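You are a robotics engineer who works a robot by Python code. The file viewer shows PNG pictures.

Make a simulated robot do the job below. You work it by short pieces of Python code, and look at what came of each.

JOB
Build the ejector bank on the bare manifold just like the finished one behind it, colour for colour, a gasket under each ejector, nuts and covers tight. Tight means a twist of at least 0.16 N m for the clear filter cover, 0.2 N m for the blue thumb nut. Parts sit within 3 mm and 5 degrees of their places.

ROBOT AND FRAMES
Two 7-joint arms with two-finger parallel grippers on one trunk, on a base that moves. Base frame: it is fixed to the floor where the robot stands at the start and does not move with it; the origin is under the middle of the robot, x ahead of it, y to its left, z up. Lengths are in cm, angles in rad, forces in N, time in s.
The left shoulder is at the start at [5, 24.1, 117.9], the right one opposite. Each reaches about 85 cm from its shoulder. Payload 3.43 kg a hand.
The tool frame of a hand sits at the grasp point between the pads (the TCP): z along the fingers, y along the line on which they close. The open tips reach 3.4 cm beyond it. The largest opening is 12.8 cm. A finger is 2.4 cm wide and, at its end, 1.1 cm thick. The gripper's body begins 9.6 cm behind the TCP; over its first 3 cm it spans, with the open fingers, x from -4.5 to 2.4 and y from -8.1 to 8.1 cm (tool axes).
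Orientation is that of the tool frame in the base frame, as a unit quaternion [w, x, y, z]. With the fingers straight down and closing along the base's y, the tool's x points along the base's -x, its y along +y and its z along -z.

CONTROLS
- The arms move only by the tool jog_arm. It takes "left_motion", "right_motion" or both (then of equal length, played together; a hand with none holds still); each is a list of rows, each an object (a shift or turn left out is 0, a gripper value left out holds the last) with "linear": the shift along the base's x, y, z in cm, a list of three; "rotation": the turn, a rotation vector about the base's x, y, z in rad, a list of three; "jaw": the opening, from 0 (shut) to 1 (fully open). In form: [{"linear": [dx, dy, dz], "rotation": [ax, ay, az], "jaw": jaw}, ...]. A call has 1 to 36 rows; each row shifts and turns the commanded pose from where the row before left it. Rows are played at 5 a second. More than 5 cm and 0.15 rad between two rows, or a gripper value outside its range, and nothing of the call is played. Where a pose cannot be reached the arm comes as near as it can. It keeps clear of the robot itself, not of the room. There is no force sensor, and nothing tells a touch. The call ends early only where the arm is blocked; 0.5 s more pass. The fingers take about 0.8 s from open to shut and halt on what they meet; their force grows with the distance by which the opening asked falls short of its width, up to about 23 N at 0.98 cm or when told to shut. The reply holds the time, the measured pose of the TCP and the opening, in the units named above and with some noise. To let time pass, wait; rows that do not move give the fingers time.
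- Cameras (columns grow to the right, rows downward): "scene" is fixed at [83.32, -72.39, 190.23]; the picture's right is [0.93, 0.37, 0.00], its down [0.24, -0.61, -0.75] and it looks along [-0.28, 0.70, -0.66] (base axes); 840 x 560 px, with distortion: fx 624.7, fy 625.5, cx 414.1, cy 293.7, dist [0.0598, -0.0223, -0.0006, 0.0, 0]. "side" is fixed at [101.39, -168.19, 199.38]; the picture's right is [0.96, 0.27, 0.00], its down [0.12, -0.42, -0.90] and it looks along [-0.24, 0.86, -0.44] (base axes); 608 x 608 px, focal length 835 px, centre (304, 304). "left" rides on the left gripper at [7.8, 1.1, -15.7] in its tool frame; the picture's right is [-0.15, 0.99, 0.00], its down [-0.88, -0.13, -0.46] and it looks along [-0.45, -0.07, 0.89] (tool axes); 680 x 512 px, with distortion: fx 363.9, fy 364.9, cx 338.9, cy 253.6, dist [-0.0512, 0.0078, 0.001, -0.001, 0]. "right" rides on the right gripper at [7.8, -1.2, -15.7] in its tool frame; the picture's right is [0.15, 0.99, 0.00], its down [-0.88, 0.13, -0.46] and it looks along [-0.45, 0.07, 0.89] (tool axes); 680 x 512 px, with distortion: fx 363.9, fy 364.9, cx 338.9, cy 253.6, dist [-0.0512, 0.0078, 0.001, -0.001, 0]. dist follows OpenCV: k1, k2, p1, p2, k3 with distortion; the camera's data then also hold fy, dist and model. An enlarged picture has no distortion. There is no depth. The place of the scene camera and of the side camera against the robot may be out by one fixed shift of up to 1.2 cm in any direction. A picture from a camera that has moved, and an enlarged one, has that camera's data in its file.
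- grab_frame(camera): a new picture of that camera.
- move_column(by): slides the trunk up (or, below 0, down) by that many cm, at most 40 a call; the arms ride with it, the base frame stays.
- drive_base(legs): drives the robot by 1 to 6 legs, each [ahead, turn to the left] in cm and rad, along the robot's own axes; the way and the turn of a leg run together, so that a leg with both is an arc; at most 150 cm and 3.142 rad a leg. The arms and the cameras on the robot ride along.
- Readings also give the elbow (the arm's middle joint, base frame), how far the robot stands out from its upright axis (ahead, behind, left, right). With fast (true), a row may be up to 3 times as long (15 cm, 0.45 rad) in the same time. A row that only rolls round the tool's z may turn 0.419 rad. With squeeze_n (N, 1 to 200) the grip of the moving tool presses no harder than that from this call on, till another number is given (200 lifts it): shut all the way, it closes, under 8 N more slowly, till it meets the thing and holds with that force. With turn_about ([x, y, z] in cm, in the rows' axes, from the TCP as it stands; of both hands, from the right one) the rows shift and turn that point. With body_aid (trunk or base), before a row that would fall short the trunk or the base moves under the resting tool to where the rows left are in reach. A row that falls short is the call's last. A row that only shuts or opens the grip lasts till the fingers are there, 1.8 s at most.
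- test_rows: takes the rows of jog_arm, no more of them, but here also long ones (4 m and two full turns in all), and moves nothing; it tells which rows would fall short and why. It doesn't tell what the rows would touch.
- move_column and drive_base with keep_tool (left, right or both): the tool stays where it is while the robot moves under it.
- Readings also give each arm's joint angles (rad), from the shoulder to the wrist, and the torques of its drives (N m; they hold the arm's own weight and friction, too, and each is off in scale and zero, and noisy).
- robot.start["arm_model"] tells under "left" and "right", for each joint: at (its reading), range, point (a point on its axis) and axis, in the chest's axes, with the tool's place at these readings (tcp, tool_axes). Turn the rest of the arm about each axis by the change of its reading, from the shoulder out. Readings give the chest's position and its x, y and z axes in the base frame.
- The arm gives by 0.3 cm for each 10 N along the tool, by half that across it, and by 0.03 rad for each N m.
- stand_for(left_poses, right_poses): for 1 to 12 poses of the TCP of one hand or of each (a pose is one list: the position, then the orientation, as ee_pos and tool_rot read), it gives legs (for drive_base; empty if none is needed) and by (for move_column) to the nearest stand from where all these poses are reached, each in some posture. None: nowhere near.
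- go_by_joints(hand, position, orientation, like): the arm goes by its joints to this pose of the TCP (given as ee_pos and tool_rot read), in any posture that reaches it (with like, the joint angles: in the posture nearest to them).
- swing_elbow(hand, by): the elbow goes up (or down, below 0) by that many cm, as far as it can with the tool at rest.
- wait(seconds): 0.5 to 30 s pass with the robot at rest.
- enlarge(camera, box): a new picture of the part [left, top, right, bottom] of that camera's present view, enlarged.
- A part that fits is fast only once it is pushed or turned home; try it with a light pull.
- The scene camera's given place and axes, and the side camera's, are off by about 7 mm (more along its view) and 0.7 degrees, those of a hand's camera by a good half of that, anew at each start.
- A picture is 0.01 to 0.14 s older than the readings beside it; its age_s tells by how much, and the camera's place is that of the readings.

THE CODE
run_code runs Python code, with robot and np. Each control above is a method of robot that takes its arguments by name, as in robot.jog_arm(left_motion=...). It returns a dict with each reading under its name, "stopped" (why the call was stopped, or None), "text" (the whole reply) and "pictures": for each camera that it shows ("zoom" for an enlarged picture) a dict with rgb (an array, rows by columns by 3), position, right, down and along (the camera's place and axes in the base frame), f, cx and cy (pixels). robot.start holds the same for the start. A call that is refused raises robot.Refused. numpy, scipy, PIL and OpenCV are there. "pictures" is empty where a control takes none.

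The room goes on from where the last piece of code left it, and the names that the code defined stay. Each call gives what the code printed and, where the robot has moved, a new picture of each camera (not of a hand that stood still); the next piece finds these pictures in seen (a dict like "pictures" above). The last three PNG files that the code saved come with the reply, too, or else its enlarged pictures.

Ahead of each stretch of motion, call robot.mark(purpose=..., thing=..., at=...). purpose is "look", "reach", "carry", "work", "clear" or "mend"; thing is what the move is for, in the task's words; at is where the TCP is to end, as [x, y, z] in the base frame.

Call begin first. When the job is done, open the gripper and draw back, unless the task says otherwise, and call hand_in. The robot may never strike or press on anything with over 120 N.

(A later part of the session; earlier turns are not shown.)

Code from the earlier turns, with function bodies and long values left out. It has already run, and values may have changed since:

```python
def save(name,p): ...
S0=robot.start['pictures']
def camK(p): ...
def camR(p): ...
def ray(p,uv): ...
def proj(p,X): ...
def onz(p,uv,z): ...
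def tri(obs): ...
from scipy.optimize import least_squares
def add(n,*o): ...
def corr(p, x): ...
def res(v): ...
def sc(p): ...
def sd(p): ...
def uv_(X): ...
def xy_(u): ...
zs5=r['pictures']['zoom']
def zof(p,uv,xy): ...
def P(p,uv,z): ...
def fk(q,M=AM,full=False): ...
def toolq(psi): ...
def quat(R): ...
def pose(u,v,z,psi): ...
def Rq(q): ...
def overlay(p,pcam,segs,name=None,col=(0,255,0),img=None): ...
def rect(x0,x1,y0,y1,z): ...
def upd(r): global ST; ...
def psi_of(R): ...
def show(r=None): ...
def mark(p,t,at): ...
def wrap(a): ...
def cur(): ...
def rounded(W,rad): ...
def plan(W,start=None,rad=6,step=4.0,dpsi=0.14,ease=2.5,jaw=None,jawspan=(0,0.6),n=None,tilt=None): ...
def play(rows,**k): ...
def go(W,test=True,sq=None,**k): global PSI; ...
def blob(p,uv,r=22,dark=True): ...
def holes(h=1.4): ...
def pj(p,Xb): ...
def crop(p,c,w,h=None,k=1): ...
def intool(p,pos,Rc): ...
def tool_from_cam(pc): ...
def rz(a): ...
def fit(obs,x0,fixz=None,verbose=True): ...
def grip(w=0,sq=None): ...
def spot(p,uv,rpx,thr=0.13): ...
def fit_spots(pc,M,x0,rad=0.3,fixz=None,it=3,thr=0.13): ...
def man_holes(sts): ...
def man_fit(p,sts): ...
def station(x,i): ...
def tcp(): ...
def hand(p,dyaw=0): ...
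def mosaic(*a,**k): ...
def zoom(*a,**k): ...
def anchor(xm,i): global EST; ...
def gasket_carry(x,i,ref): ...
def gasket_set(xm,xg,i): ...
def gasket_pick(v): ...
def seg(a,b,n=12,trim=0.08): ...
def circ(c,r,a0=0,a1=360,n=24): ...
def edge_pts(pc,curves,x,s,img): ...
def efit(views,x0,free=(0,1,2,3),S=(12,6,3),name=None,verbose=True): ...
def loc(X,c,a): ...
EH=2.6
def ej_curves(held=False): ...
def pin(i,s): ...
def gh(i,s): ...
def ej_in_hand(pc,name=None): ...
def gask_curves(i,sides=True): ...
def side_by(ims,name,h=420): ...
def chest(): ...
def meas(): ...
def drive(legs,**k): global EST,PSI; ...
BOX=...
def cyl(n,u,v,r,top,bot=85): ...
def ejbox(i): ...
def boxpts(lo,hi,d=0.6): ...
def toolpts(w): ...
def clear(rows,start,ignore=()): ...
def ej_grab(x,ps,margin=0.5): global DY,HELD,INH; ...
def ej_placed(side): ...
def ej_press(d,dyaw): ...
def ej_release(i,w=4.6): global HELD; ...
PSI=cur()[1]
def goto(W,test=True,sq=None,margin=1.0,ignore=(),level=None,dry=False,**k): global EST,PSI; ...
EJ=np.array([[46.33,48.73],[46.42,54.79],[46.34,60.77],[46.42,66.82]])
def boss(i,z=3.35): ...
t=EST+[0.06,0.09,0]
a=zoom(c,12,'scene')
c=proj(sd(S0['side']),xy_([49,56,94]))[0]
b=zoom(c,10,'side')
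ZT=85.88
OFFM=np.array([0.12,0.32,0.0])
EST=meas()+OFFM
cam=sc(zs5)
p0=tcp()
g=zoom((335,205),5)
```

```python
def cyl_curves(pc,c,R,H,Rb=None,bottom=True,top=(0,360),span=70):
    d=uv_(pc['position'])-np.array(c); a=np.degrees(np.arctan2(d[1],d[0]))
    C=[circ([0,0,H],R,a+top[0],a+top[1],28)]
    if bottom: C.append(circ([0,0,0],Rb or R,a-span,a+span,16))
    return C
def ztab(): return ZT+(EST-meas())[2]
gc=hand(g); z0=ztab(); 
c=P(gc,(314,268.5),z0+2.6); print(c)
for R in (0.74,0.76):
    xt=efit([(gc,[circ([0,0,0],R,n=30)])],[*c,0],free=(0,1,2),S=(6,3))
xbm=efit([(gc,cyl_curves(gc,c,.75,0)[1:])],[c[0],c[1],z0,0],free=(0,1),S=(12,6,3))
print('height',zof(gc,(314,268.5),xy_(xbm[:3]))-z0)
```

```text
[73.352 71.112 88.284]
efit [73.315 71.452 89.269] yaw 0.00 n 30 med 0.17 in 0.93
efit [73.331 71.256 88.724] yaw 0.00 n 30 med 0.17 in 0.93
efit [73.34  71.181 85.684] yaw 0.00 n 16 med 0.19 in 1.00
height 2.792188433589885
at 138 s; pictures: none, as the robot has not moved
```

```python
FR,FH=0.765,2.7
def filt_fit(g,c0,z0,S=(10,5,3),name=None):
    gc=hand(g); return efit([(gc,cyl_curves(gc,[c0[0],c0[1],z0],FR,FH))],[c0[0],c0[1],z0,0],free=(0,1),S=S,name=name)
x=filt_fit(g,xbm,z0,S=(6,3))
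goto([[x[0],x[1],EST[2]-1.2,PSI],[x[0],x[1],z0+4.6,PSI]],step=1.4,rad=0.8,jaw=2.8,margin=0.5)
r=grip(0,sq=15)
g=zoom((333,222),5); z0=ztab(); x=filt_fit(g,tcp(),z0,S=(25,12,6,3),name='a.png'); INH=loc(x[:3],tcp(),PSI); print('in hand',INH)
```

```text
efit [73.34  71.141 85.684] yaw 0.00 n 44 med 0.95 in 0.75
  rows 5 clearance [(0.5, 'covD'), (1.2, 'table'), (4.1, 'sample'), (5.7, 'plate')]
stopped None | t 139.8 tcp [73.284 70.83  90.51 ] fk [73.193 70.96  90.44 ] psi 90.08 z [ 0.002  0.001 -1.   ] w 2.79
  q [1.044, 1.644, -1.248, 1.1, -1.445, 1.407, -0.546] tq [3.0, 8.05, 5.45, 0.45, 0.17, -0.11, 0.15]
  elbow [ 56.06   46.939 118.77 ] chest [  0.999  41.416 117.94 ] head 90.23 [-9.83, 40.26, 1.84] [39.3, 28.0, 57.6, 78.9]
  est [73.34  71.141 90.284] est-meas [ 0.102  0.246 -0.191]
stopped None | t 141.6 tcp [73.293 70.828 90.49 ] fk [73.255 70.918 90.386] psi 90.17 z [ 0.002  0.001 -1.   ] w 1.51
  q [1.044, 1.644, -1.25, 1.1, -1.447, 1.405, -0.546] tq [3.22, 8.31, 5.65, 0.47, 0.08, -0.01, 0.14]
  elbow [ 56.06   46.939 118.77 ] chest [  0.999  41.416 117.94 ] head 90.23 [-9.83, 40.26, 1.84] [39.3, 28.0, 57.6, 78.9]
efit [73.346 71.081 85.726] yaw 0.00 n 44 med 1.11 in 0.52
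in hand [-0.06  -0.006 -4.558]
at 142 s; pictures: scene, right, side, a.png
```

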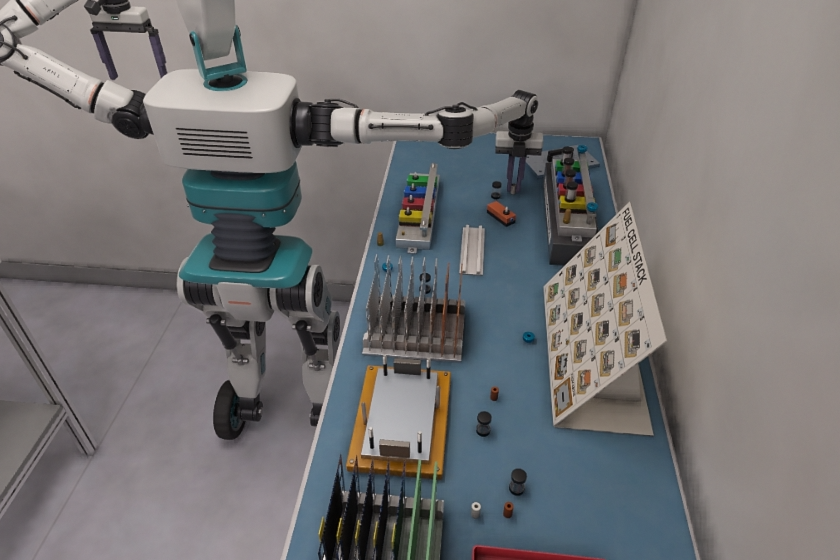

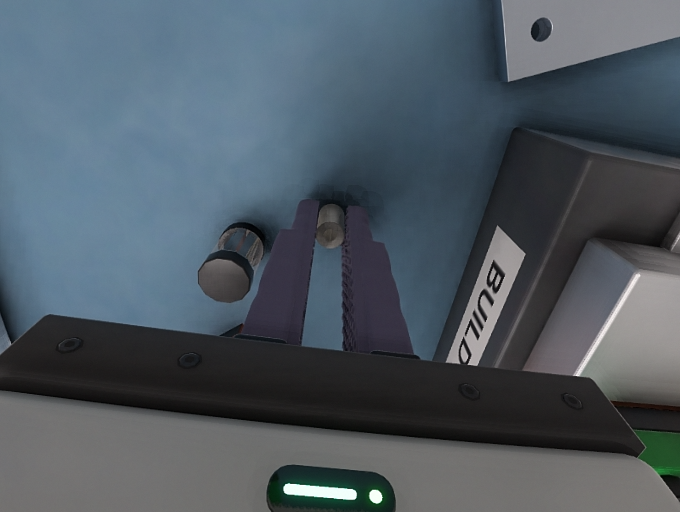

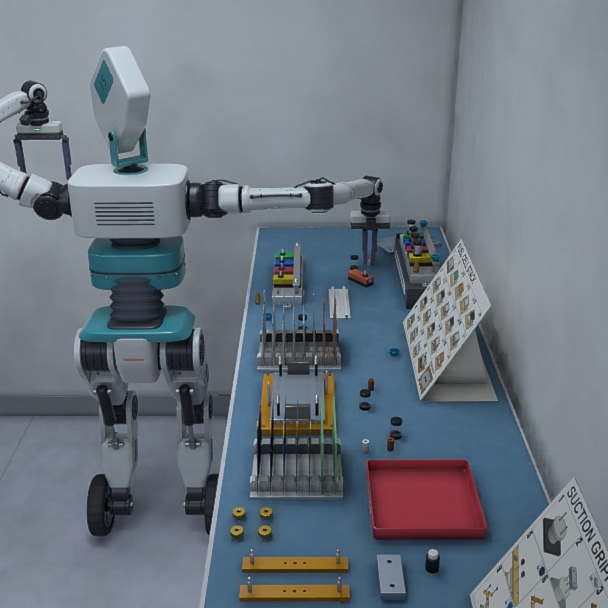

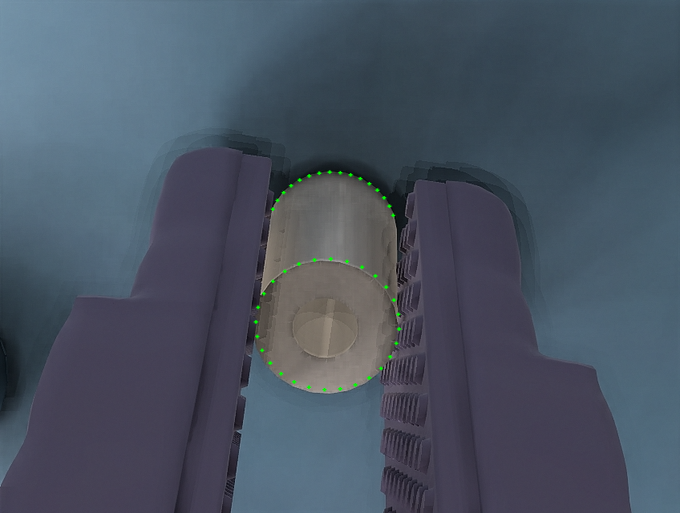

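```python
FH=2.8
HELD=([-.77,-.77,1.7],[.77,.77,4.56])
def stem(i): return np.array([EJ[i,0]-2,EJ[i,1],92.1])
mark('carry','white filter',[*stem(3)[:2],96.7]); p0=tcp()
t=stem(3)-rz(np.radians(PSI))@INH
goto([[p0[0],p0[1],98,PSI],[58,68,100.5,PSI],[t[0],t[1],100.5,PSI],[t[0],t[1],t[2]+2.2,PSI]],rad=3.5,step=3.8,ease=3,ignore=('table',),margin=0.4)
m=mosaic((220,90,446,260),zoom=3); save('a.png',m)
```

```text
rows 13 clearance [(0.6, 'stem3'), (1.2, 'covD'), (2.6, 'ej3'), (3.4, 'bar')]
stopped None | t 144.6 tcp [44.154 66.285 99.09 ] fk [44.232 66.285 99.108] psi 90.17 z [ 0.003 -0.    -1.   ] w 1.51
  q [1.189, 1.937, -1.075, 2.321, -1.382, 1.581, 0.422] tq [0.9, 4.56, 4.88, -0.01, 0.1, -0.13, 0.13]
  elbow [ 54.539  38.13  122.22 ] chest [  0.971  41.351 117.68 ] head 90.23 [-9.83, 40.26, 1.84] [34.8, 28.0, 57.5, 60.2]
  est [44.414 66.88  98.858] est-meas [ 0.221  0.595 -0.241]
at 145 s; pictures: scene, right, side, a.png
```

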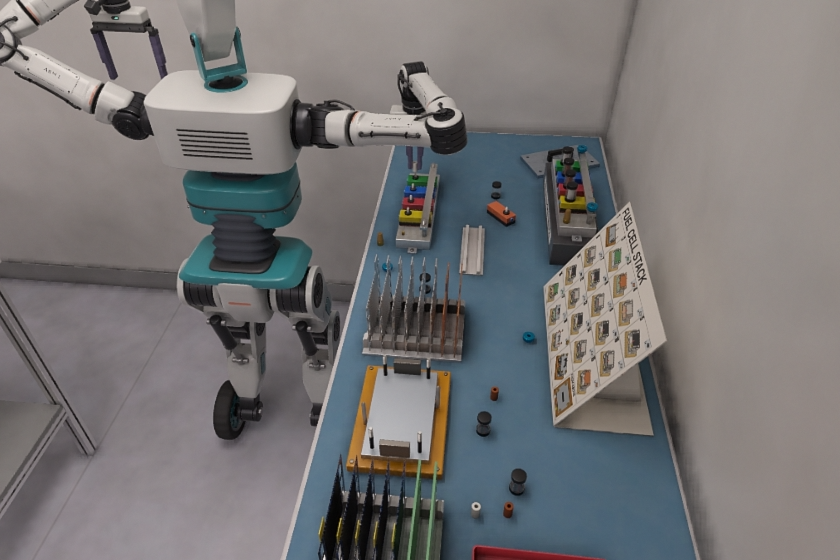

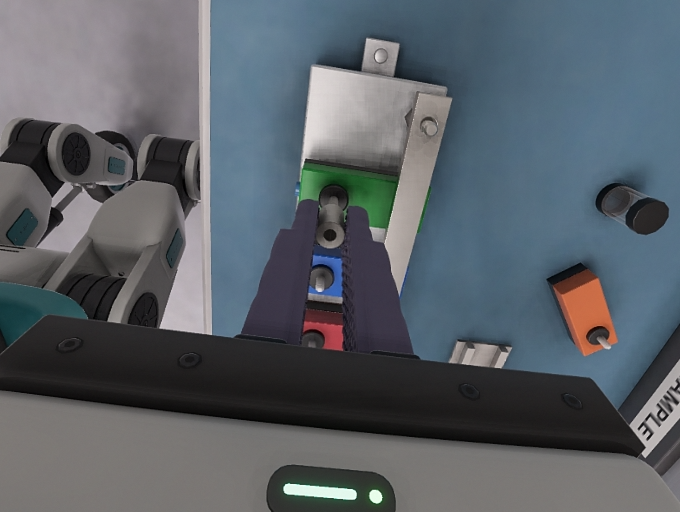

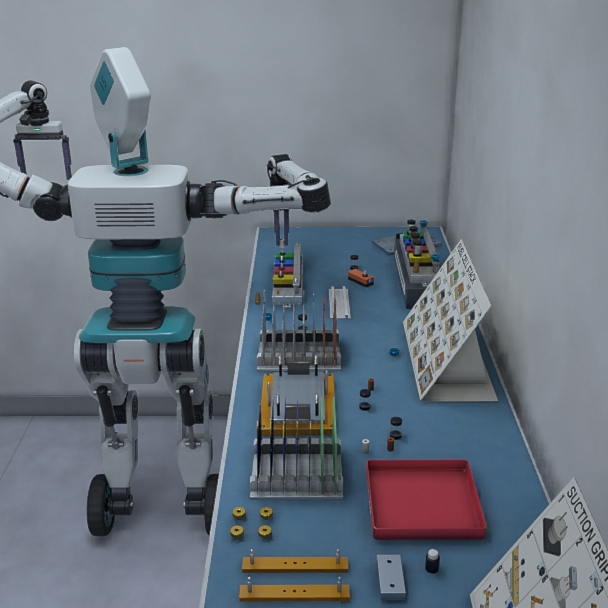

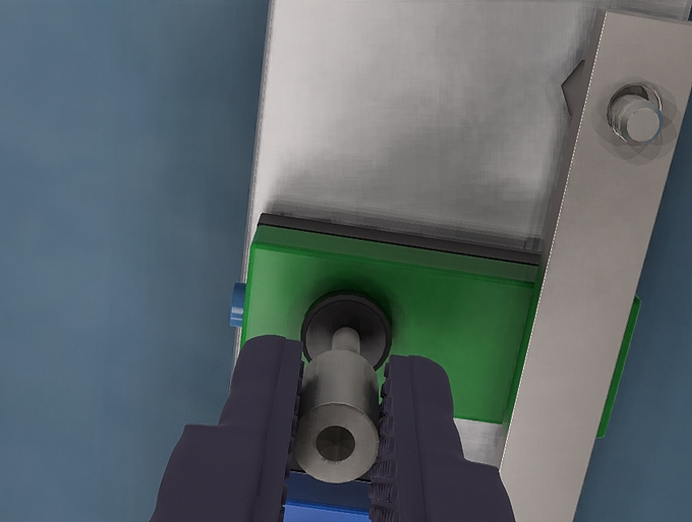

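```python
def boss_fit(pc,i,dz=None,name=None,S=(14,7,3),span=80):
    dz=(EST-meas())[2] if dz is None else dz; c=stem(i)+[0,0,dz]; d=uv_(pc['position'])-c; a=np.degrees(np.arctan2(d[1],d[0]))
    return efit([(pc,[circ([0,0,-0.38],1.0,a-span,a+span,24)])],[*c,0],free=(0,1),S=S,name=name)
pc=hand(m); xs=boss_fit(pc,3)
dz=(EST-meas())[2]; print('stud says',P(pc,(643,124),93.79+dz)-[49.15,72.25,93.79],'boss says',xs[:3]-stem(3))
xf=filt_fit(m,tcp()+rz(np.radians(PSI))@INH,EST[2]+INH[2],S=(5,3),name='a.png'); print('in hand',loc(xf[:3],tcp(),PSI))
d=xs[:3]-xf[:3]; print('to go',d)
```

```text
efit [44.491 66.863 91.859] yaw 0.00 n 24 med 0.44 in 0.71
stud says [ 0.109  0.231 -0.241] boss says [ 0.071  0.043 -0.241]
efit [44.394 66.831 94.3  ] yaw 0.00 n 44 med 0.34 in 0.91
in hand [-0.05   0.02  -4.558]
to go [ 0.096  0.033 -2.441]
at 145 s; pictures: a.png
```

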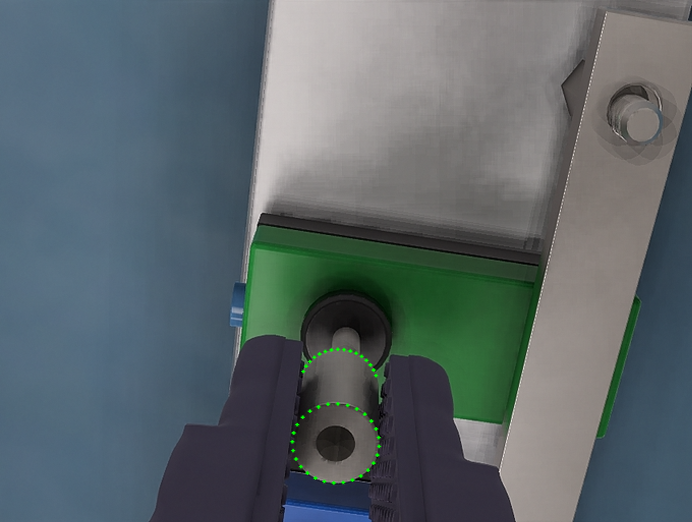

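```python
g=zoom((335,195),6); gc=hand(g)
# model in ejector axes (x toward the port): near side edge, black/green line, far top edge, both ends
C=[seg([-2.2,-1.7,1.0],[4.2,-1.7,1.0],16),seg([-2.0,-1.7,0.0],[4.2,-1.7,0.0],16),seg([4.3,-1.6,EH-.08],[4.3,0.3,EH-.08],8),seg([-1.9,1.68,EH-.03],[-0.7,1.68,EH-.03],6),seg([-4.3,-1.2,EH-.08],[-4.3,1.6,EH-.08],8)]
x=efit([(pc,C)],[46.5,66.95,89.1+dz,np.pi],S=(6,3),name='b.png'); print(x[:3]-[46.42,66.82,89.1])
xs=boss_fit(gc,3,name='a.png')
c=stem(3)+[0.07,0.1,dz]; d_=uv_(gc['position'])-c; a=np.degrees(np.arctan2(d_[1],d_[0]))
xst=efit([(gc,[circ([0,0,0],0.3,a-80,a+80,16)])],[*c,0],free=(0,1),S=(12,6,3)); print(xst[:3]-stem(3))
```

```text
efit [46.475 66.977 88.803] yaw 180.15 n 54 med 0.26 in 0.70
[ 0.055  0.157 -0.297]
efit [44.503 66.852 91.859] yaw 0.00 n 24 med 0.72 in 0.71
efit [44.492 66.943 91.859] yaw 0.00 n 16 med 0.10 in 1.00
[ 0.072  0.123 -0.241]
at 145 s; pictures: b.png, a.png
```

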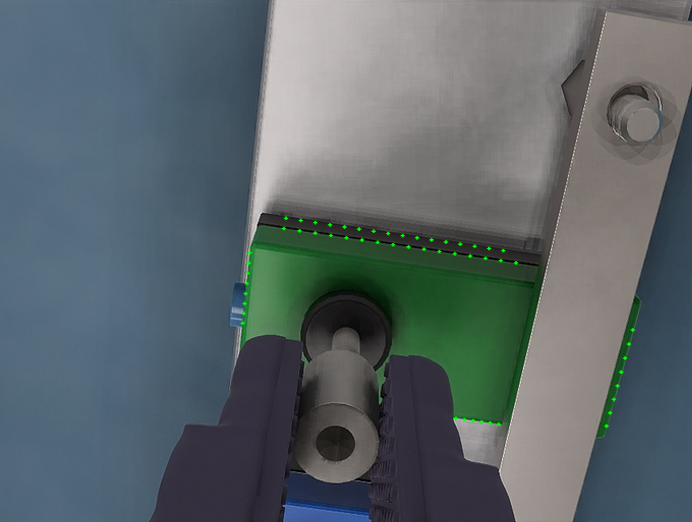

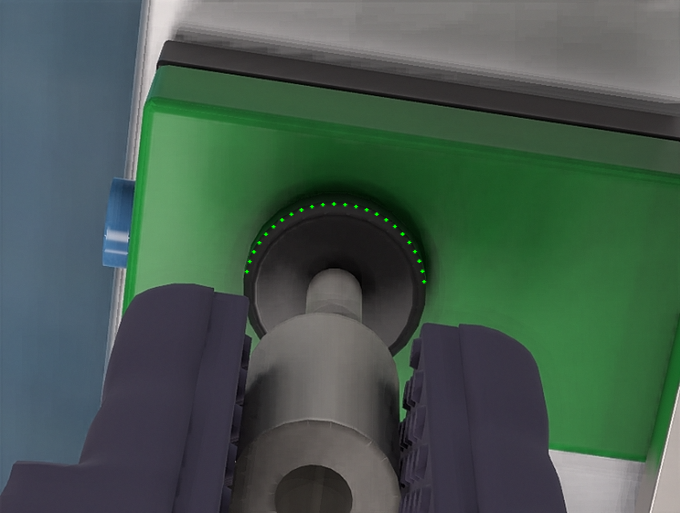

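```python
def stem_fit(gc,i,S=(22,10,5,3),name=None,guess=(0,0)):
    dz=(EST-meas())[2]; c=stem(i)+[guess[0],guess[1],dz]; d_=uv_(gc['position'])-c; a=np.degrees(np.arctan2(d_[1],d_[0]))
    return efit([(gc,[circ([0,0,0],0.3,a-80,a+80,16)])],[*c,0],free=(0,1),S=S,name=name)
t=EST+[0.095,0.13,-2.44]
goto([[t[0],t[1],EST[2]-0.45,PSI],[t[0],t[1],t[2]-0.2,PSI]],step=0.55,rad=0.25,margin=-9)
g=zoom((333,215),5); c=proj(sd(S0['side']),xy_([44.4,66.8,94]))[0]; b=zoom(c,14,'side'); side_by([g,b],'a.png',513)
xf=filt_fit(g,tcp()+rz(np.radians(PSI))@INH,EST[2]+INH[2],S=(5,3)); print('in hand',loc(xf[:3],tcp(),PSI),'bottom',meas()[2]+INH[2])
```

```text
rows 8 clearance [(-0.2, 'stem3'), (-0.0, 'ej3'), (1.8, 'bar'), (2.9, 'manifold')]
stopped None | t 146.4 tcp [44.332 66.558 96.85 ] fk [44.289 66.676 96.953] psi 90.08 z [ 0.005  0.004 -1.   ] w 1.5
  q [1.152, 1.932, -1.134, 2.321, -1.442, 1.501, 0.421] tq [-1.68, 3.66, 1.74, 1.07, -0.1, -0.43, 0.17]
  elbow [ 54.648  38.494 122.12 ] chest [  0.824  41.308 117.7  ] head 90.23 [-9.83, 40.26, 1.84] [35.1, 28.0, 57.6, 60.0]
  est [44.509 67.01  96.218] est-meas [ 0.199  0.393 -0.684]
efit [44.513 66.926 91.66 ] yaw 0.00 n 44 med 0.35 in 0.75
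in hand [-0.084 -0.004 -4.558] bottom 92.34354183851917
at 146 s; pictures: scene, right, side, a.png
```

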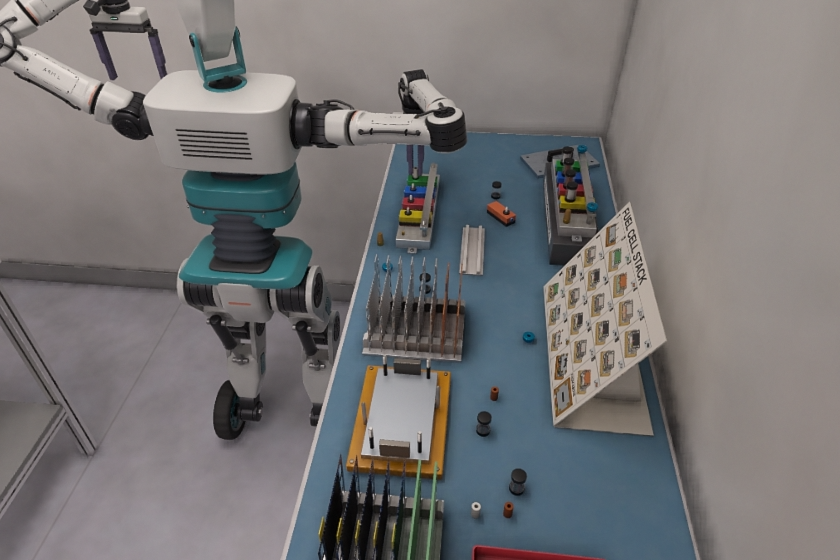

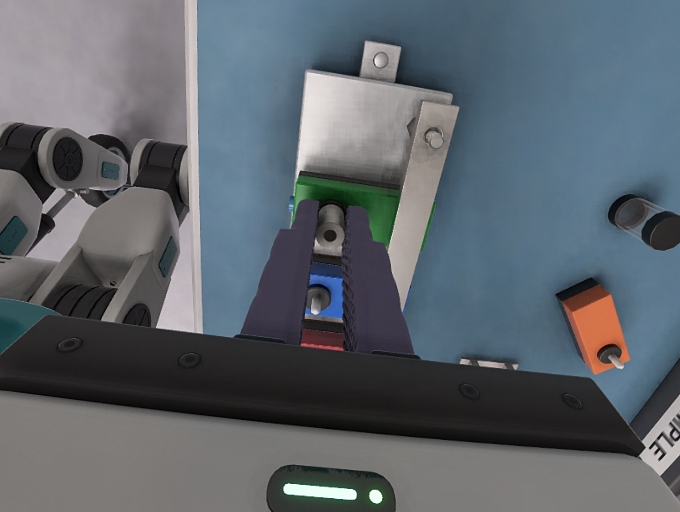

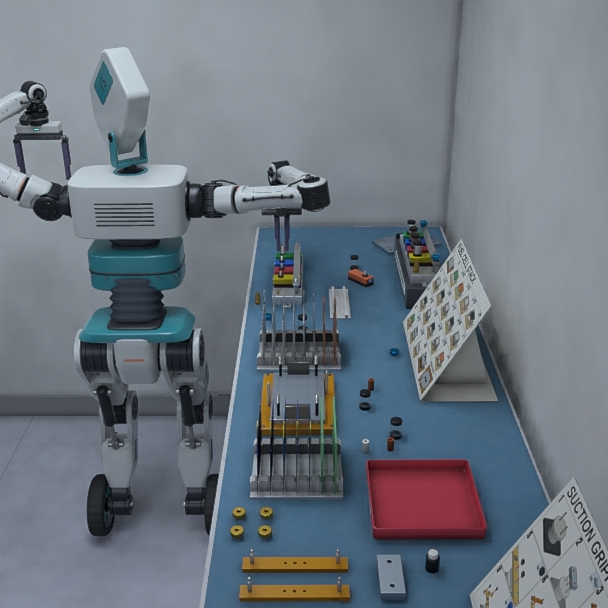

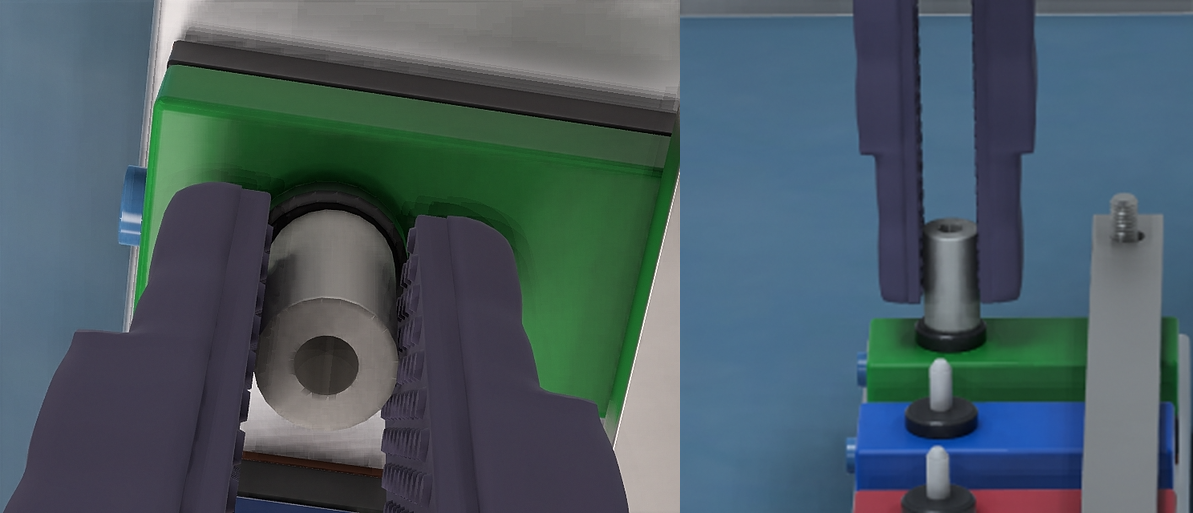

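```python
mark('work','white filter',[44.5,67,97.1])
goto([[EST[0],EST[1],EST[2]+0.85,PSI]],n=3,margin=-9)
g=zoom((333,215),5); b2=zoom(c,14,'side'); side_by([g,b2],'a.png',513)
```

```text
rows 3 clearance [(-0.2, 'stem3'), (0.0, 'ej3'), (1.8, 'bar'), (3.0, 'manifold')]
stopped None | t 147.2 tcp [44.345 66.606 97.23 ] fk [44.326 66.726 97.151] psi 90.24 z [ 0.002  0.001 -1.   ] w 1.48
  q [1.154, 1.932, -1.121, 2.32, -1.428, 1.517, 0.419] tq [1.3, 4.67, 5.51, 0.58, 0.11, 0.05, 0.14]
  elbow [ 54.648  38.494 122.12 ] chest [  0.952  41.511 117.59 ] head 90.23 [-9.83, 40.26, 1.84] [35.1, 28.0, 57.5, 60.1]
  est [44.509 67.01  97.068] est-meas [ 0.174  0.344 -0.123]
at 147 s; pictures: scene, right, side, a.png
```

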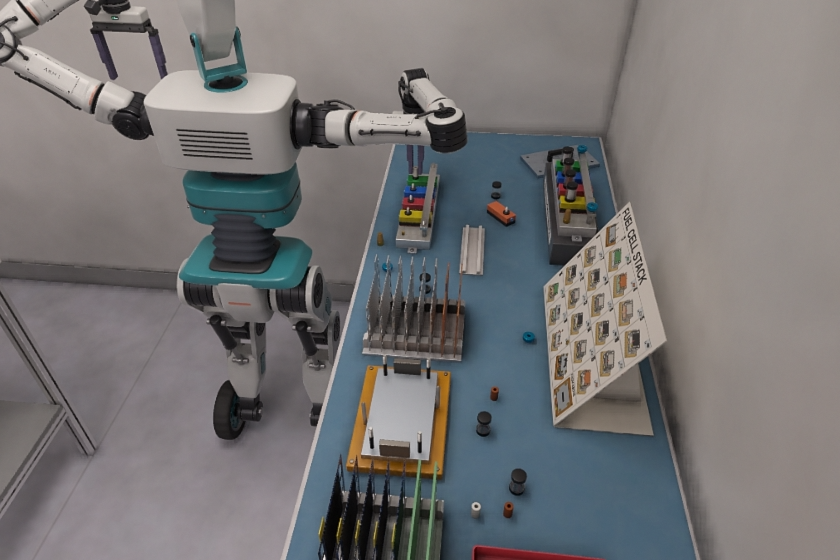

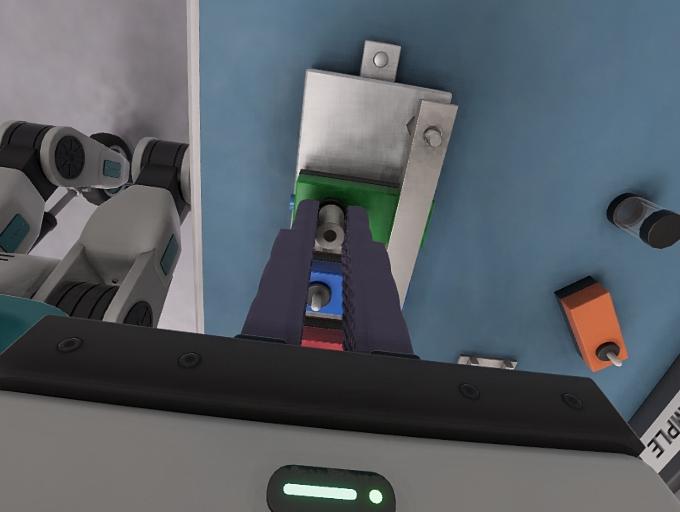

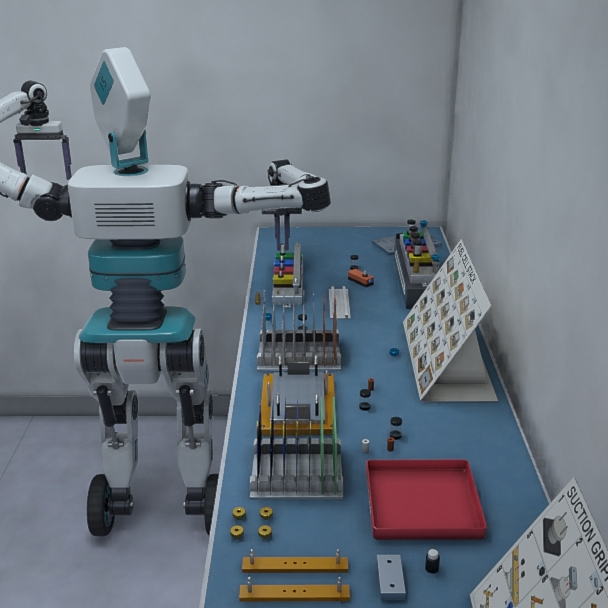

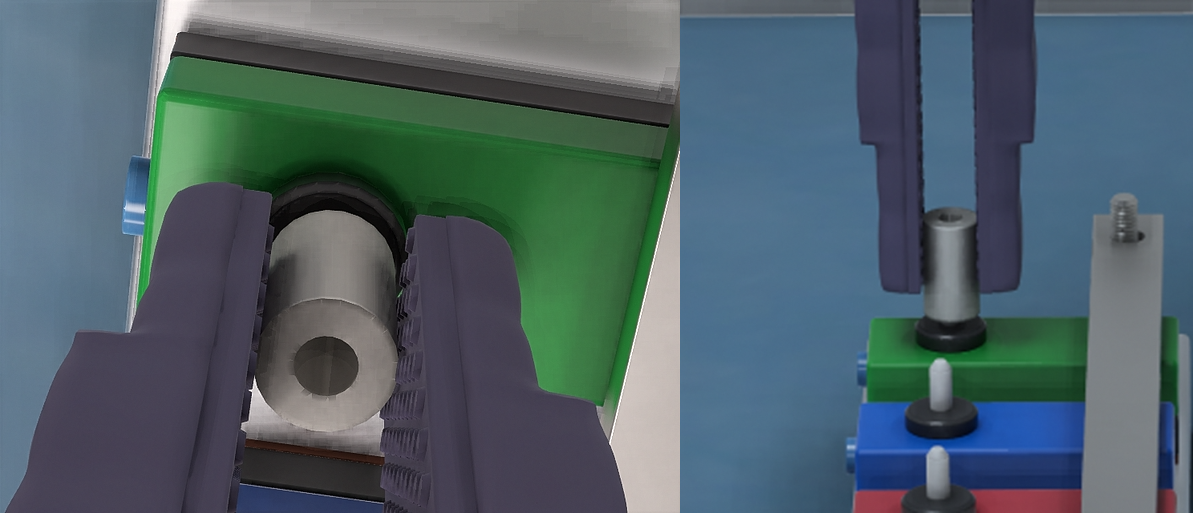

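```python
goto([[EST[0],EST[1],EST[2]-0.42,PSI]],n=2,margin=-9)
mark('clear','white filter',[44.5,67,101]); HELD=None
play([{'jaw':2.6/12.8}]); cyl('stem3',*stem(3)[:2],0.8,95.1,91)
g=zoom((333,215),5); b2=zoom(c,14,'side'); side_by([g,b2],'b.png',400)
BOX.pop('covD'); mark('reach','clear filter cover',[68.1,68.65,92.2]); p0=tcp()
```

```text
rows 2 clearance [(-0.2, 'stem3'), (0.4, 'ej3'), (1.9, 'bar'), (3.3, 'manifold')]
stopped None | t 147.9 tcp [44.384 66.71  96.87 ] fk [44.346 66.781 96.846] psi 90.24 z [ 0.004  0.001 -1.   ] w 1.48
  q [1.148, 1.932, -1.129, 2.321, -1.438, 1.504, 0.421] tq [0.31, 4.41, 4.86, 0.42, 0.02, -0.2, 0.12]
  elbow [ 54.667  38.603 122.29 ] chest [  0.94   41.504 117.61 ] head 90.23 [-9.83, 40.26, 1.84] [35.1, 28.0, 57.5, 60.1]
  est [44.509 67.01  96.648] est-meas [ 0.144  0.265 -0.21 ]
stopped None | t 148.7 tcp [44.419 66.535 96.82 ] fk [44.3   66.755 96.725] psi 90.24 z [ 0.004  0.001 -1.   ] w 2.6
  q [1.148, 1.932, -1.133, 2.323, -1.44, 1.501, 0.421] tq [0.72, 4.12, 5.39, 0.59, 0.08, -0.02, 0.16]
  elbow [ 54.667  38.603 122.29 ] chest [  0.952  41.511 117.6  ] head 90.23 [-9.83, 40.26, 1.84] [35.1, 28.0, 57.5, 60.1]
at 149 s; pictures: scene, right, side, b.png
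```

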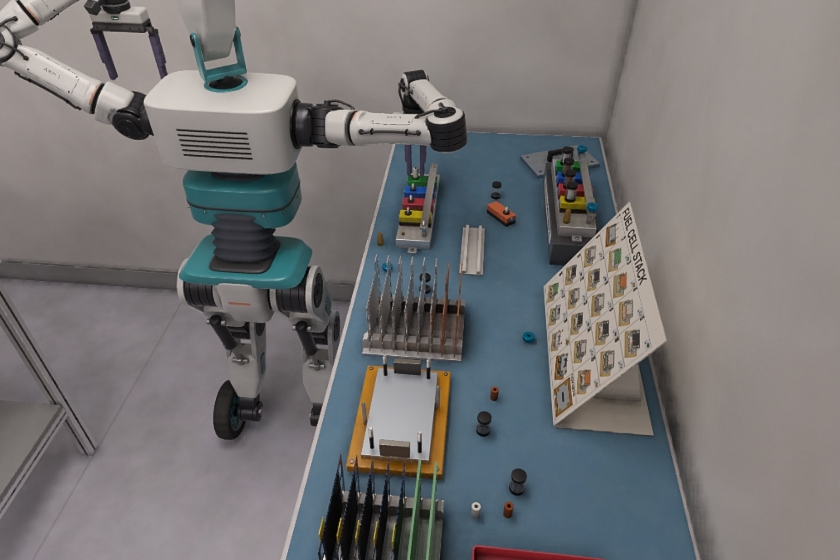

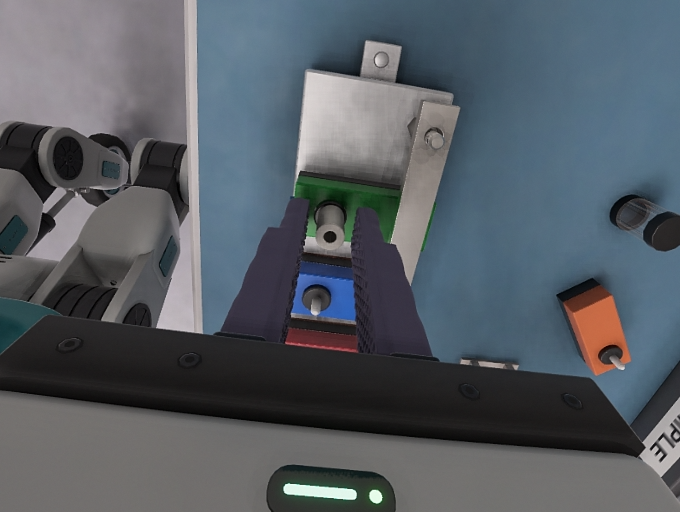

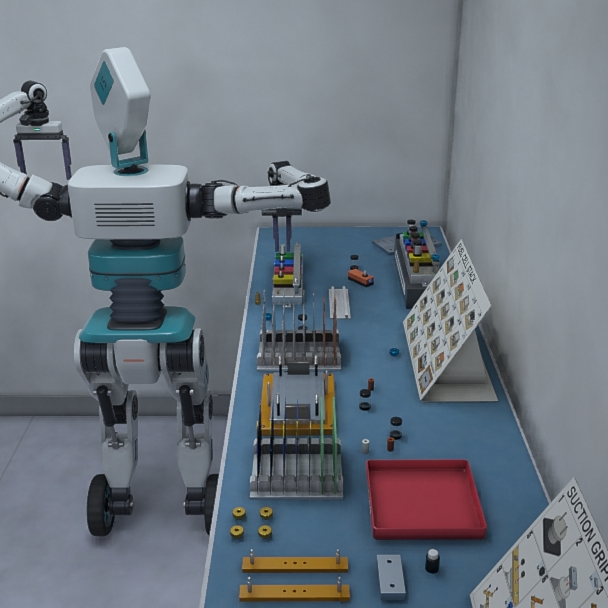

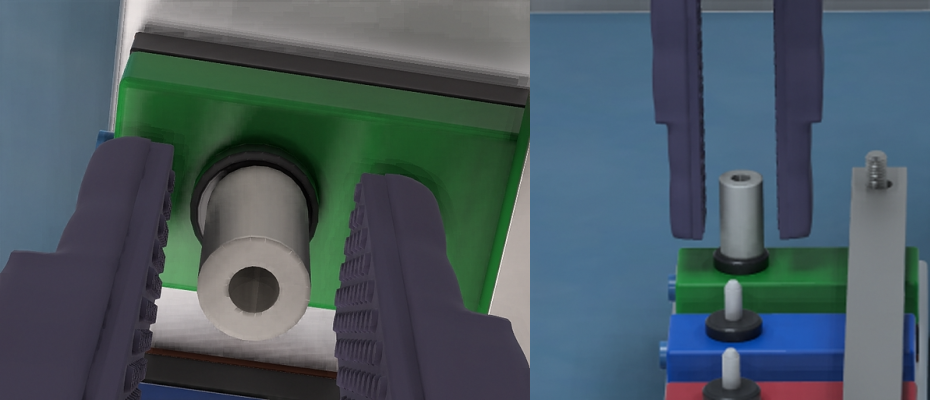

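```python
goto([[p0[0],p0[1],101,PSI],[58,68,101,-205],[68.1,68.65,100,-150],[68.1,68.65,95.3,-150]],rad=2.2,ignore=('stem3',),jaw=4.6,jawspan=(0.25,0.7),margin=0.8)
g=zoom((335,200),4); save('a.png',g)
```

```text
rows 19 clearance [(1.6, 'bar'), (1.9, 'ej3'), (3.0, 'orange'), (3.6, 'studF')]
stopped None | t 153.0 tcp [67.861 68.148 95.53 ] fk [67.933 68.264 95.474] psi -149.65 z [ 0.001  0.004 -1.   ] w 4.57
  q [1.168, 1.848, -1.258, 1.468, -1.456, 1.501, -2.461] tq [1.31, 5.91, 6.61, 0.39, 0.03, 0.02, 0.18]
  elbow [ 55.137  40.869 120.87 ] chest [  0.952  41.511 117.6  ] head 90.23 [-9.83, 40.26, 1.84] [33.3, 28.0, 57.5, 72.4]
  est [68.1  68.65 95.3 ] est-meas [ 0.203  0.444 -0.202]
at 153 s; pictures: scene, right, side, a.png
```

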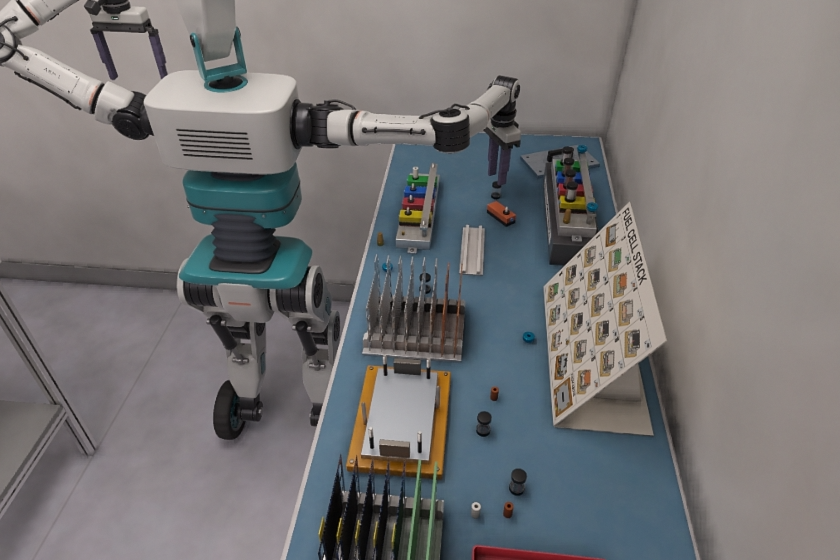

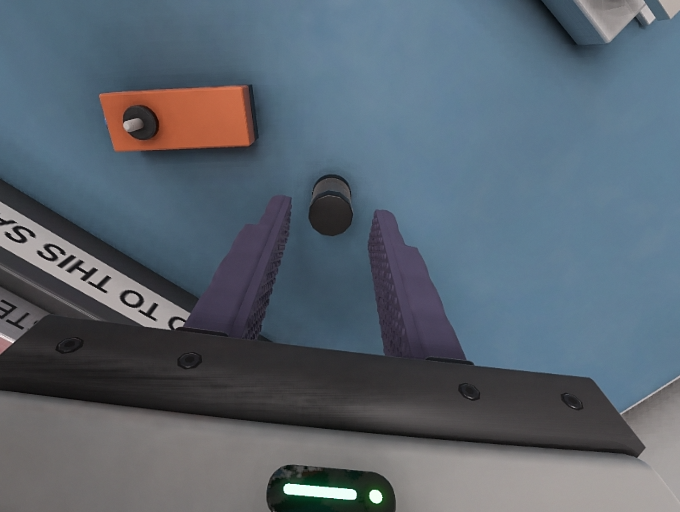

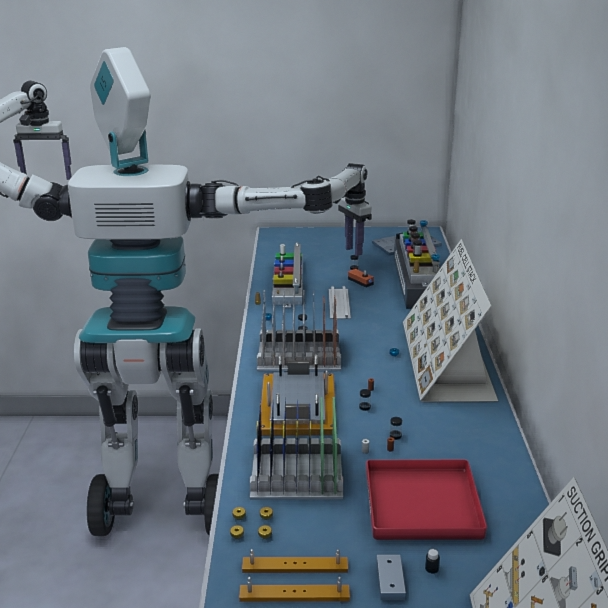

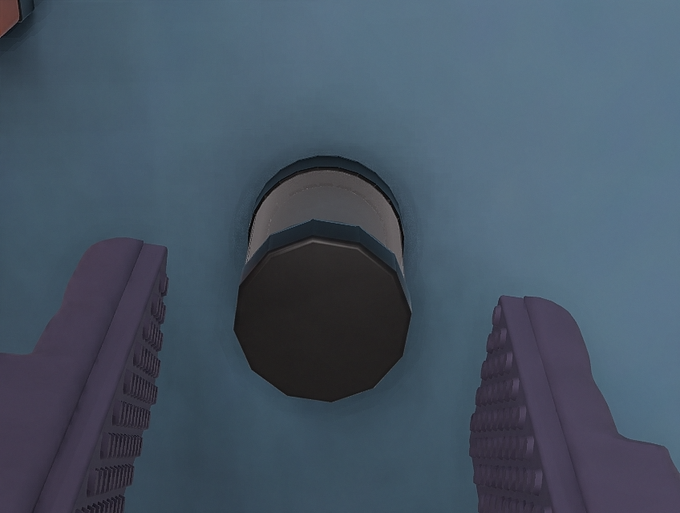

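```python
gc=hand(g); z0=ztab(); CH=4.5
Vx=np.array([P(gc,a,z0+CH-0.05) for a in [(234,327),(251,367),(288,394),(332,402),(374,390),(404,357),(411,314)]])
f=lambda x:np.linalg.norm(Vx[:,:2]-x[:2],axis=1)-x[2]; s=least_squares(f,[68.1,68.6,1.3]); print(s.x,s.fun,(np.degrees(np.arctan2(*(Vx[:,:2]-s.x[:2]).T[::-1]))%30))
xb=efit([(gc,cyl_curves(gc,[*s.x[:2],z0],1.32,0)[1:])],[*s.x[:2],z0,0],free=(0,1),S=(8,4,3))
print('height',zof(gc,pj(gc,[*s.x[:2],z0+CH-.05])[0],xy_(xb[:3]))-z0)
def poly(R,z,k0=0,k1=12,n=4): 
    a=np.radians(30*np.arange(13)); Vv=np.c_[R*np.cos(a),R*np.sin(a),z+0*a]; return [seg(Vv[k%12],Vv[k%12+1],n,0.2) for k in range(k0,k1)]
```

```text
[68.371 68.814  1.381] [ 0.014 -0.001 -0.023 -0.006  0.023  0.011 -0.019] [12.465 12.421 13.723 13.951 13.139 13.632 14.214]
efit [68.306 68.723 85.678] yaw 0.00 n 16 med 0.50 in 0.62
height 4.720328110909762
at 153 s; pictures: none, as the robot has not moved
```

```python
CR,CH=1.38,4.55
def cover_curves(pc,c,yaw,bottom=True):
    d=uv_(pc['position'])-np.array(c[:3]); a=np.degrees(np.arctan2(d[1],d[0])-yaw); k=int(np.floor(a/30))
    C=poly(CR,CH-0.04,k+4,k+9)
    if bottom: C+=poly(CR,0,k-2,k+3)
    return C
x=efit([(gc,cover_curves(gc,[68.37,68.8,z0],np.radians(13.3)))],[68.37,68.8,z0,np.radians(13.3)],free=(0,1,3),S=(6,3))
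x2=efit([(gc,cover_curves(gc,[68.37,68.8,z0],np.radians(13.3)))],x,S=(4,3))
ps=-151.7
goto([[x[0],x[1],EST[2]-1.2,ps],[x[0],x[1],z0+6.3,ps]],step=1.4,rad=0.8,jaw=4.0,margin=0.5)
r=grip(0,sq=15)
g=zoom((333,228),4); gc=hand(g); z0=ztab(); yw=np.radians(PSI+15)
x=efit([(gc,cover_curves(gc,[*EST[:2],z0],yw))],[*EST[:2],z0,yw],free=(0,1,3),S=(20,10,5,3),name='a.png'); INH=loc(x[:3],tcp(),PSI); print('in hand',INH)
```

```text
efit [68.36  68.767 85.678] yaw 14.42 n 40 med 0.86 in 0.50
efit [68.276 68.707 85.902] yaw 14.15 n 40 med 0.30 in 0.90
  rows 5 clearance [(2.8, 'orange'), (2.9, 'table'), (9.9, 'plate'), (10.4, 'sample')]
stopped None | t 154.7 tcp [68.129 68.334 92.17 ] fk [68.099 68.463 92.079] psi -151.40 z [-0.     0.004 -1.   ] w 4.51
  q [1.133, 1.827, -1.333, 1.452, -1.44, 1.396, -2.442] tq [1.62, 6.28, 6.23, 0.33, 0.13, -0.01, 0.15]
  elbow [ 55.56  41.51 120.37] chest [  0.952  41.511 117.6  ] head 90.23 [-9.83, 40.26, 1.84] [33.5, 28.0, 57.5, 72.5]
  est [68.36  68.767 91.978] est-meas [ 0.246  0.369 -0.146]
stopped None | t 155.7 tcp [68.134 68.312 92.17 ] fk [68.163 68.441 92.087] psi -151.40 z [-0.     0.004 -1.   ] w 2.67
  q [1.133, 1.827, -1.333, 1.45, -1.44, 1.396, -2.442] tq [1.69, 6.52, 6.39, 0.48, 0.1, -0.02, 0.16]
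  elbow [ 55.56  41.51 120.37] chest [  0.952  41.511 117.6  ] head 90.23 [-9.83, 40.26, 1.84] [33.5, 28.0, 57.5, 72.5]
efit [68.569 68.858 85.73 ] yaw -134.94 n 23 med 0.48 in 0.65
in hand [-0.227  0.019 -6.249]
at 156 s; pictures: scene, right, side, a.png
```

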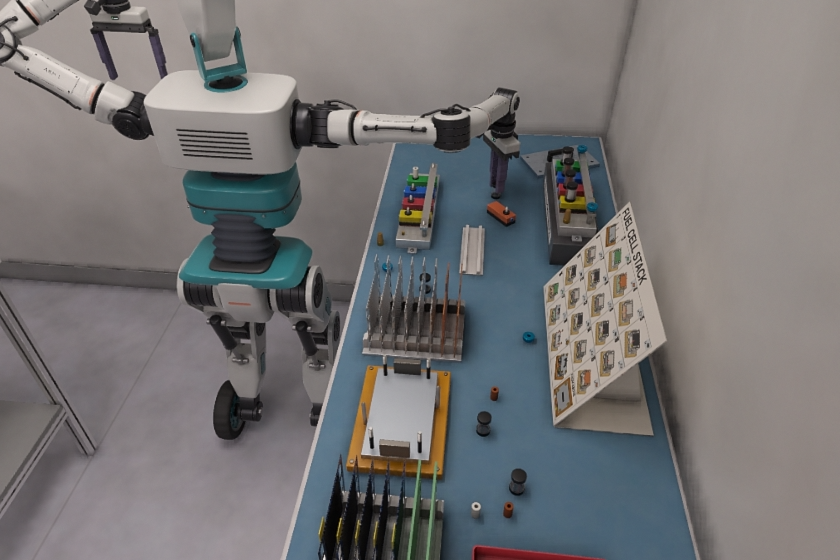

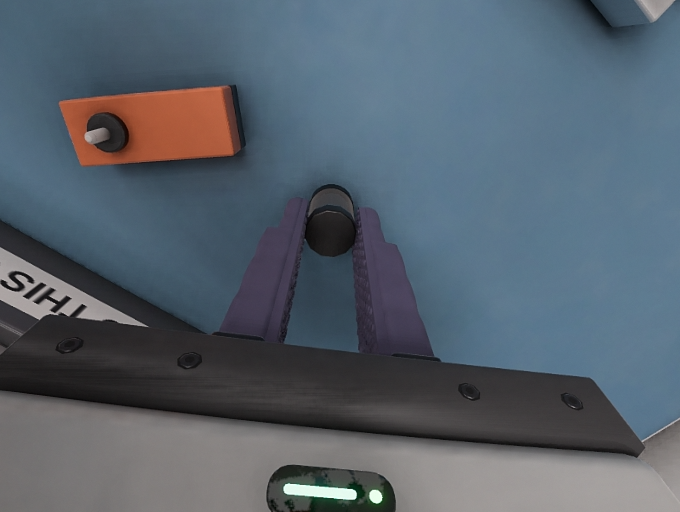

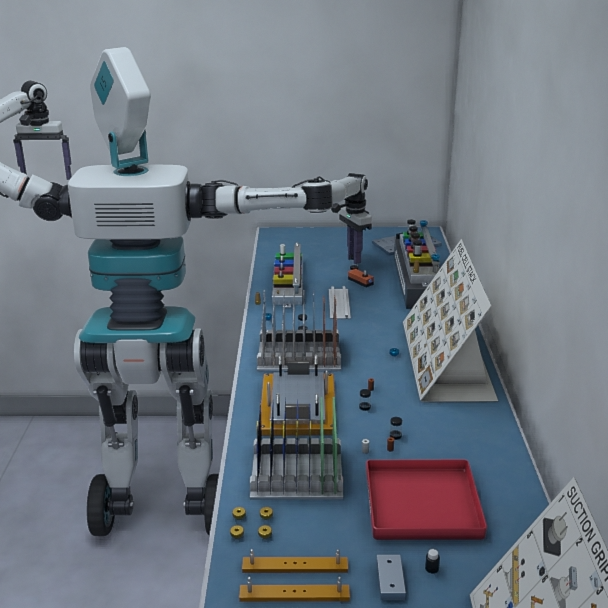

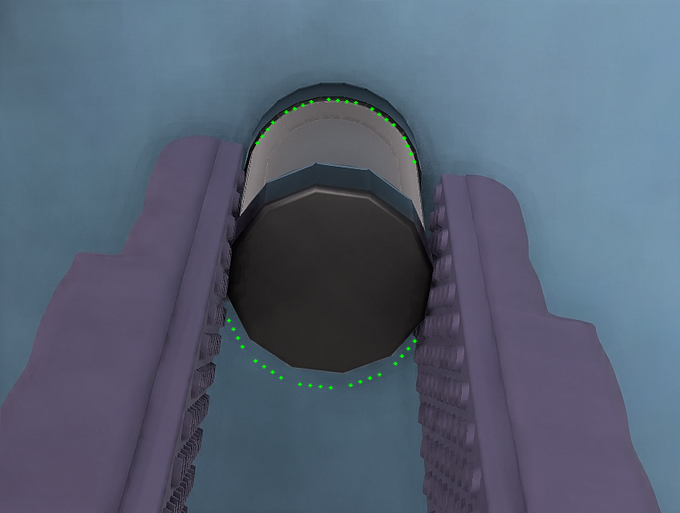

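```python
CR=1.39
def cover_fit(gc,c,z0,yw,S=(20,10,5,3),name=None,free=(0,1,3)):
    x=efit([(gc,cover_curves(gc,[c[0],c[1],z0],yw,False))],[c[0],c[1],z0,yw],free=free,S=S,verbose=False)
    return x
for CH in (4.4,4.5,4.6):
    x=cover_fit(gc,EST,z0,yw); C=cover_curves(gc,x,x[3]); xb=efit([(gc,C[5:])],x,free=(0,1),S=(5,3),verbose=False); print(CH,loc(x[:3],tcp(),PSI),loc(xb[:3],tcp(),PSI),np.degrees(x[3])-PSI)
CH=4.5; x=cover_fit(gc,EST,z0,yw); x=efit([(gc,cover_curves(gc,x,x[3]))],x,free=(0,1,3),S=(4,3),name='a.png'); INH=loc(x[:3],tcp(),PSI); print(INH)
```

```text
4.4 [-0.043  0.006 -6.249] [ 0.042  0.056 -6.249] 16.292387445514493
4.5 [ 0.012  0.01  -6.249] [ 0.043  0.055 -6.249] 16.211020248073055
4.6 [ 0.065  0.014 -6.249] [ 0.042  0.055 -6.249] 16.019130134482424
efit [68.353 68.751 85.73 ] yaw -135.36 n 40 med 0.35 in 0.65
[ 0.014  0.011 -6.249]
at 156 s; pictures: a.png
```

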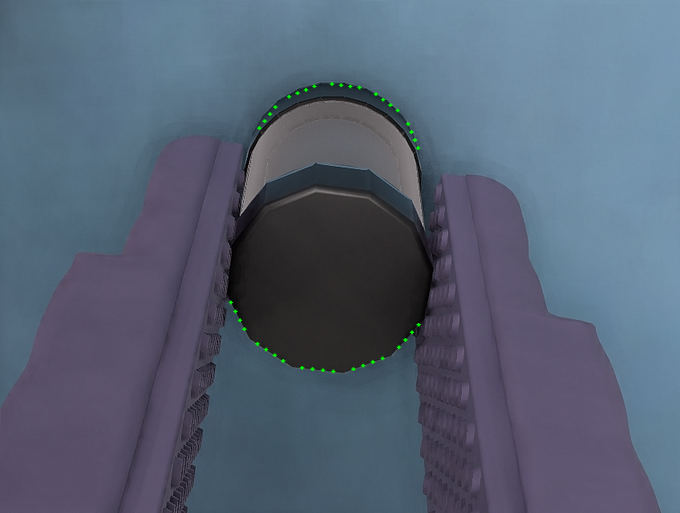

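```python
HELD=([-1.35,-1.35,1.7],[1.35,1.35,6.25]); CYW=np.degrees(x[3])-PSI
mark('carry','clear filter cover',[*stem(3)[:2],98.4]); p0=tcp(); ps=-86
t=stem(3)-rz(np.radians(ps))@INH+[0.08,0.05,0]
goto([[p0[0],p0[1],100,PSI],[56,68,103.5,-115],[t[0],t[1],103.5,ps],[t[0],t[1],101.9,ps]],rad=3,step=3.5,ease=3,ignore=('table',),margin=0.4)
g=zoom((335,190),4); save('a.png',g)
```

```text
rows 14 clearance [(0.6, 'stem3'), (3.5, 'orange'), (3.9, 'bar'), (4.0, 'ej3')]
stopped None | t 159.0 tcp [ 44.305  66.421 102.11 ] fk [ 44.478  66.498 102.059] psi -85.72 z [-0.002 -0.001 -1.   ] w 2.67
  q [1.309, 1.906, -1.052, 2.285, -1.325, 1.716, -2.793] tq [0.51, 2.75, 5.57, -0.06, 0.18, 0.11, 0.16]
  elbow [ 55.165  38.488 120.93 ] chest [  0.947  41.492 117.63 ] head 90.23 [-9.83, 40.26, 1.84] [29.4, 28.0, 57.5, 60.4]
  est [ 44.488  66.883 101.9  ] est-meas [ 0.097  0.423 -0.184]
at 159 s; pictures: scene, right, side, a.png
```

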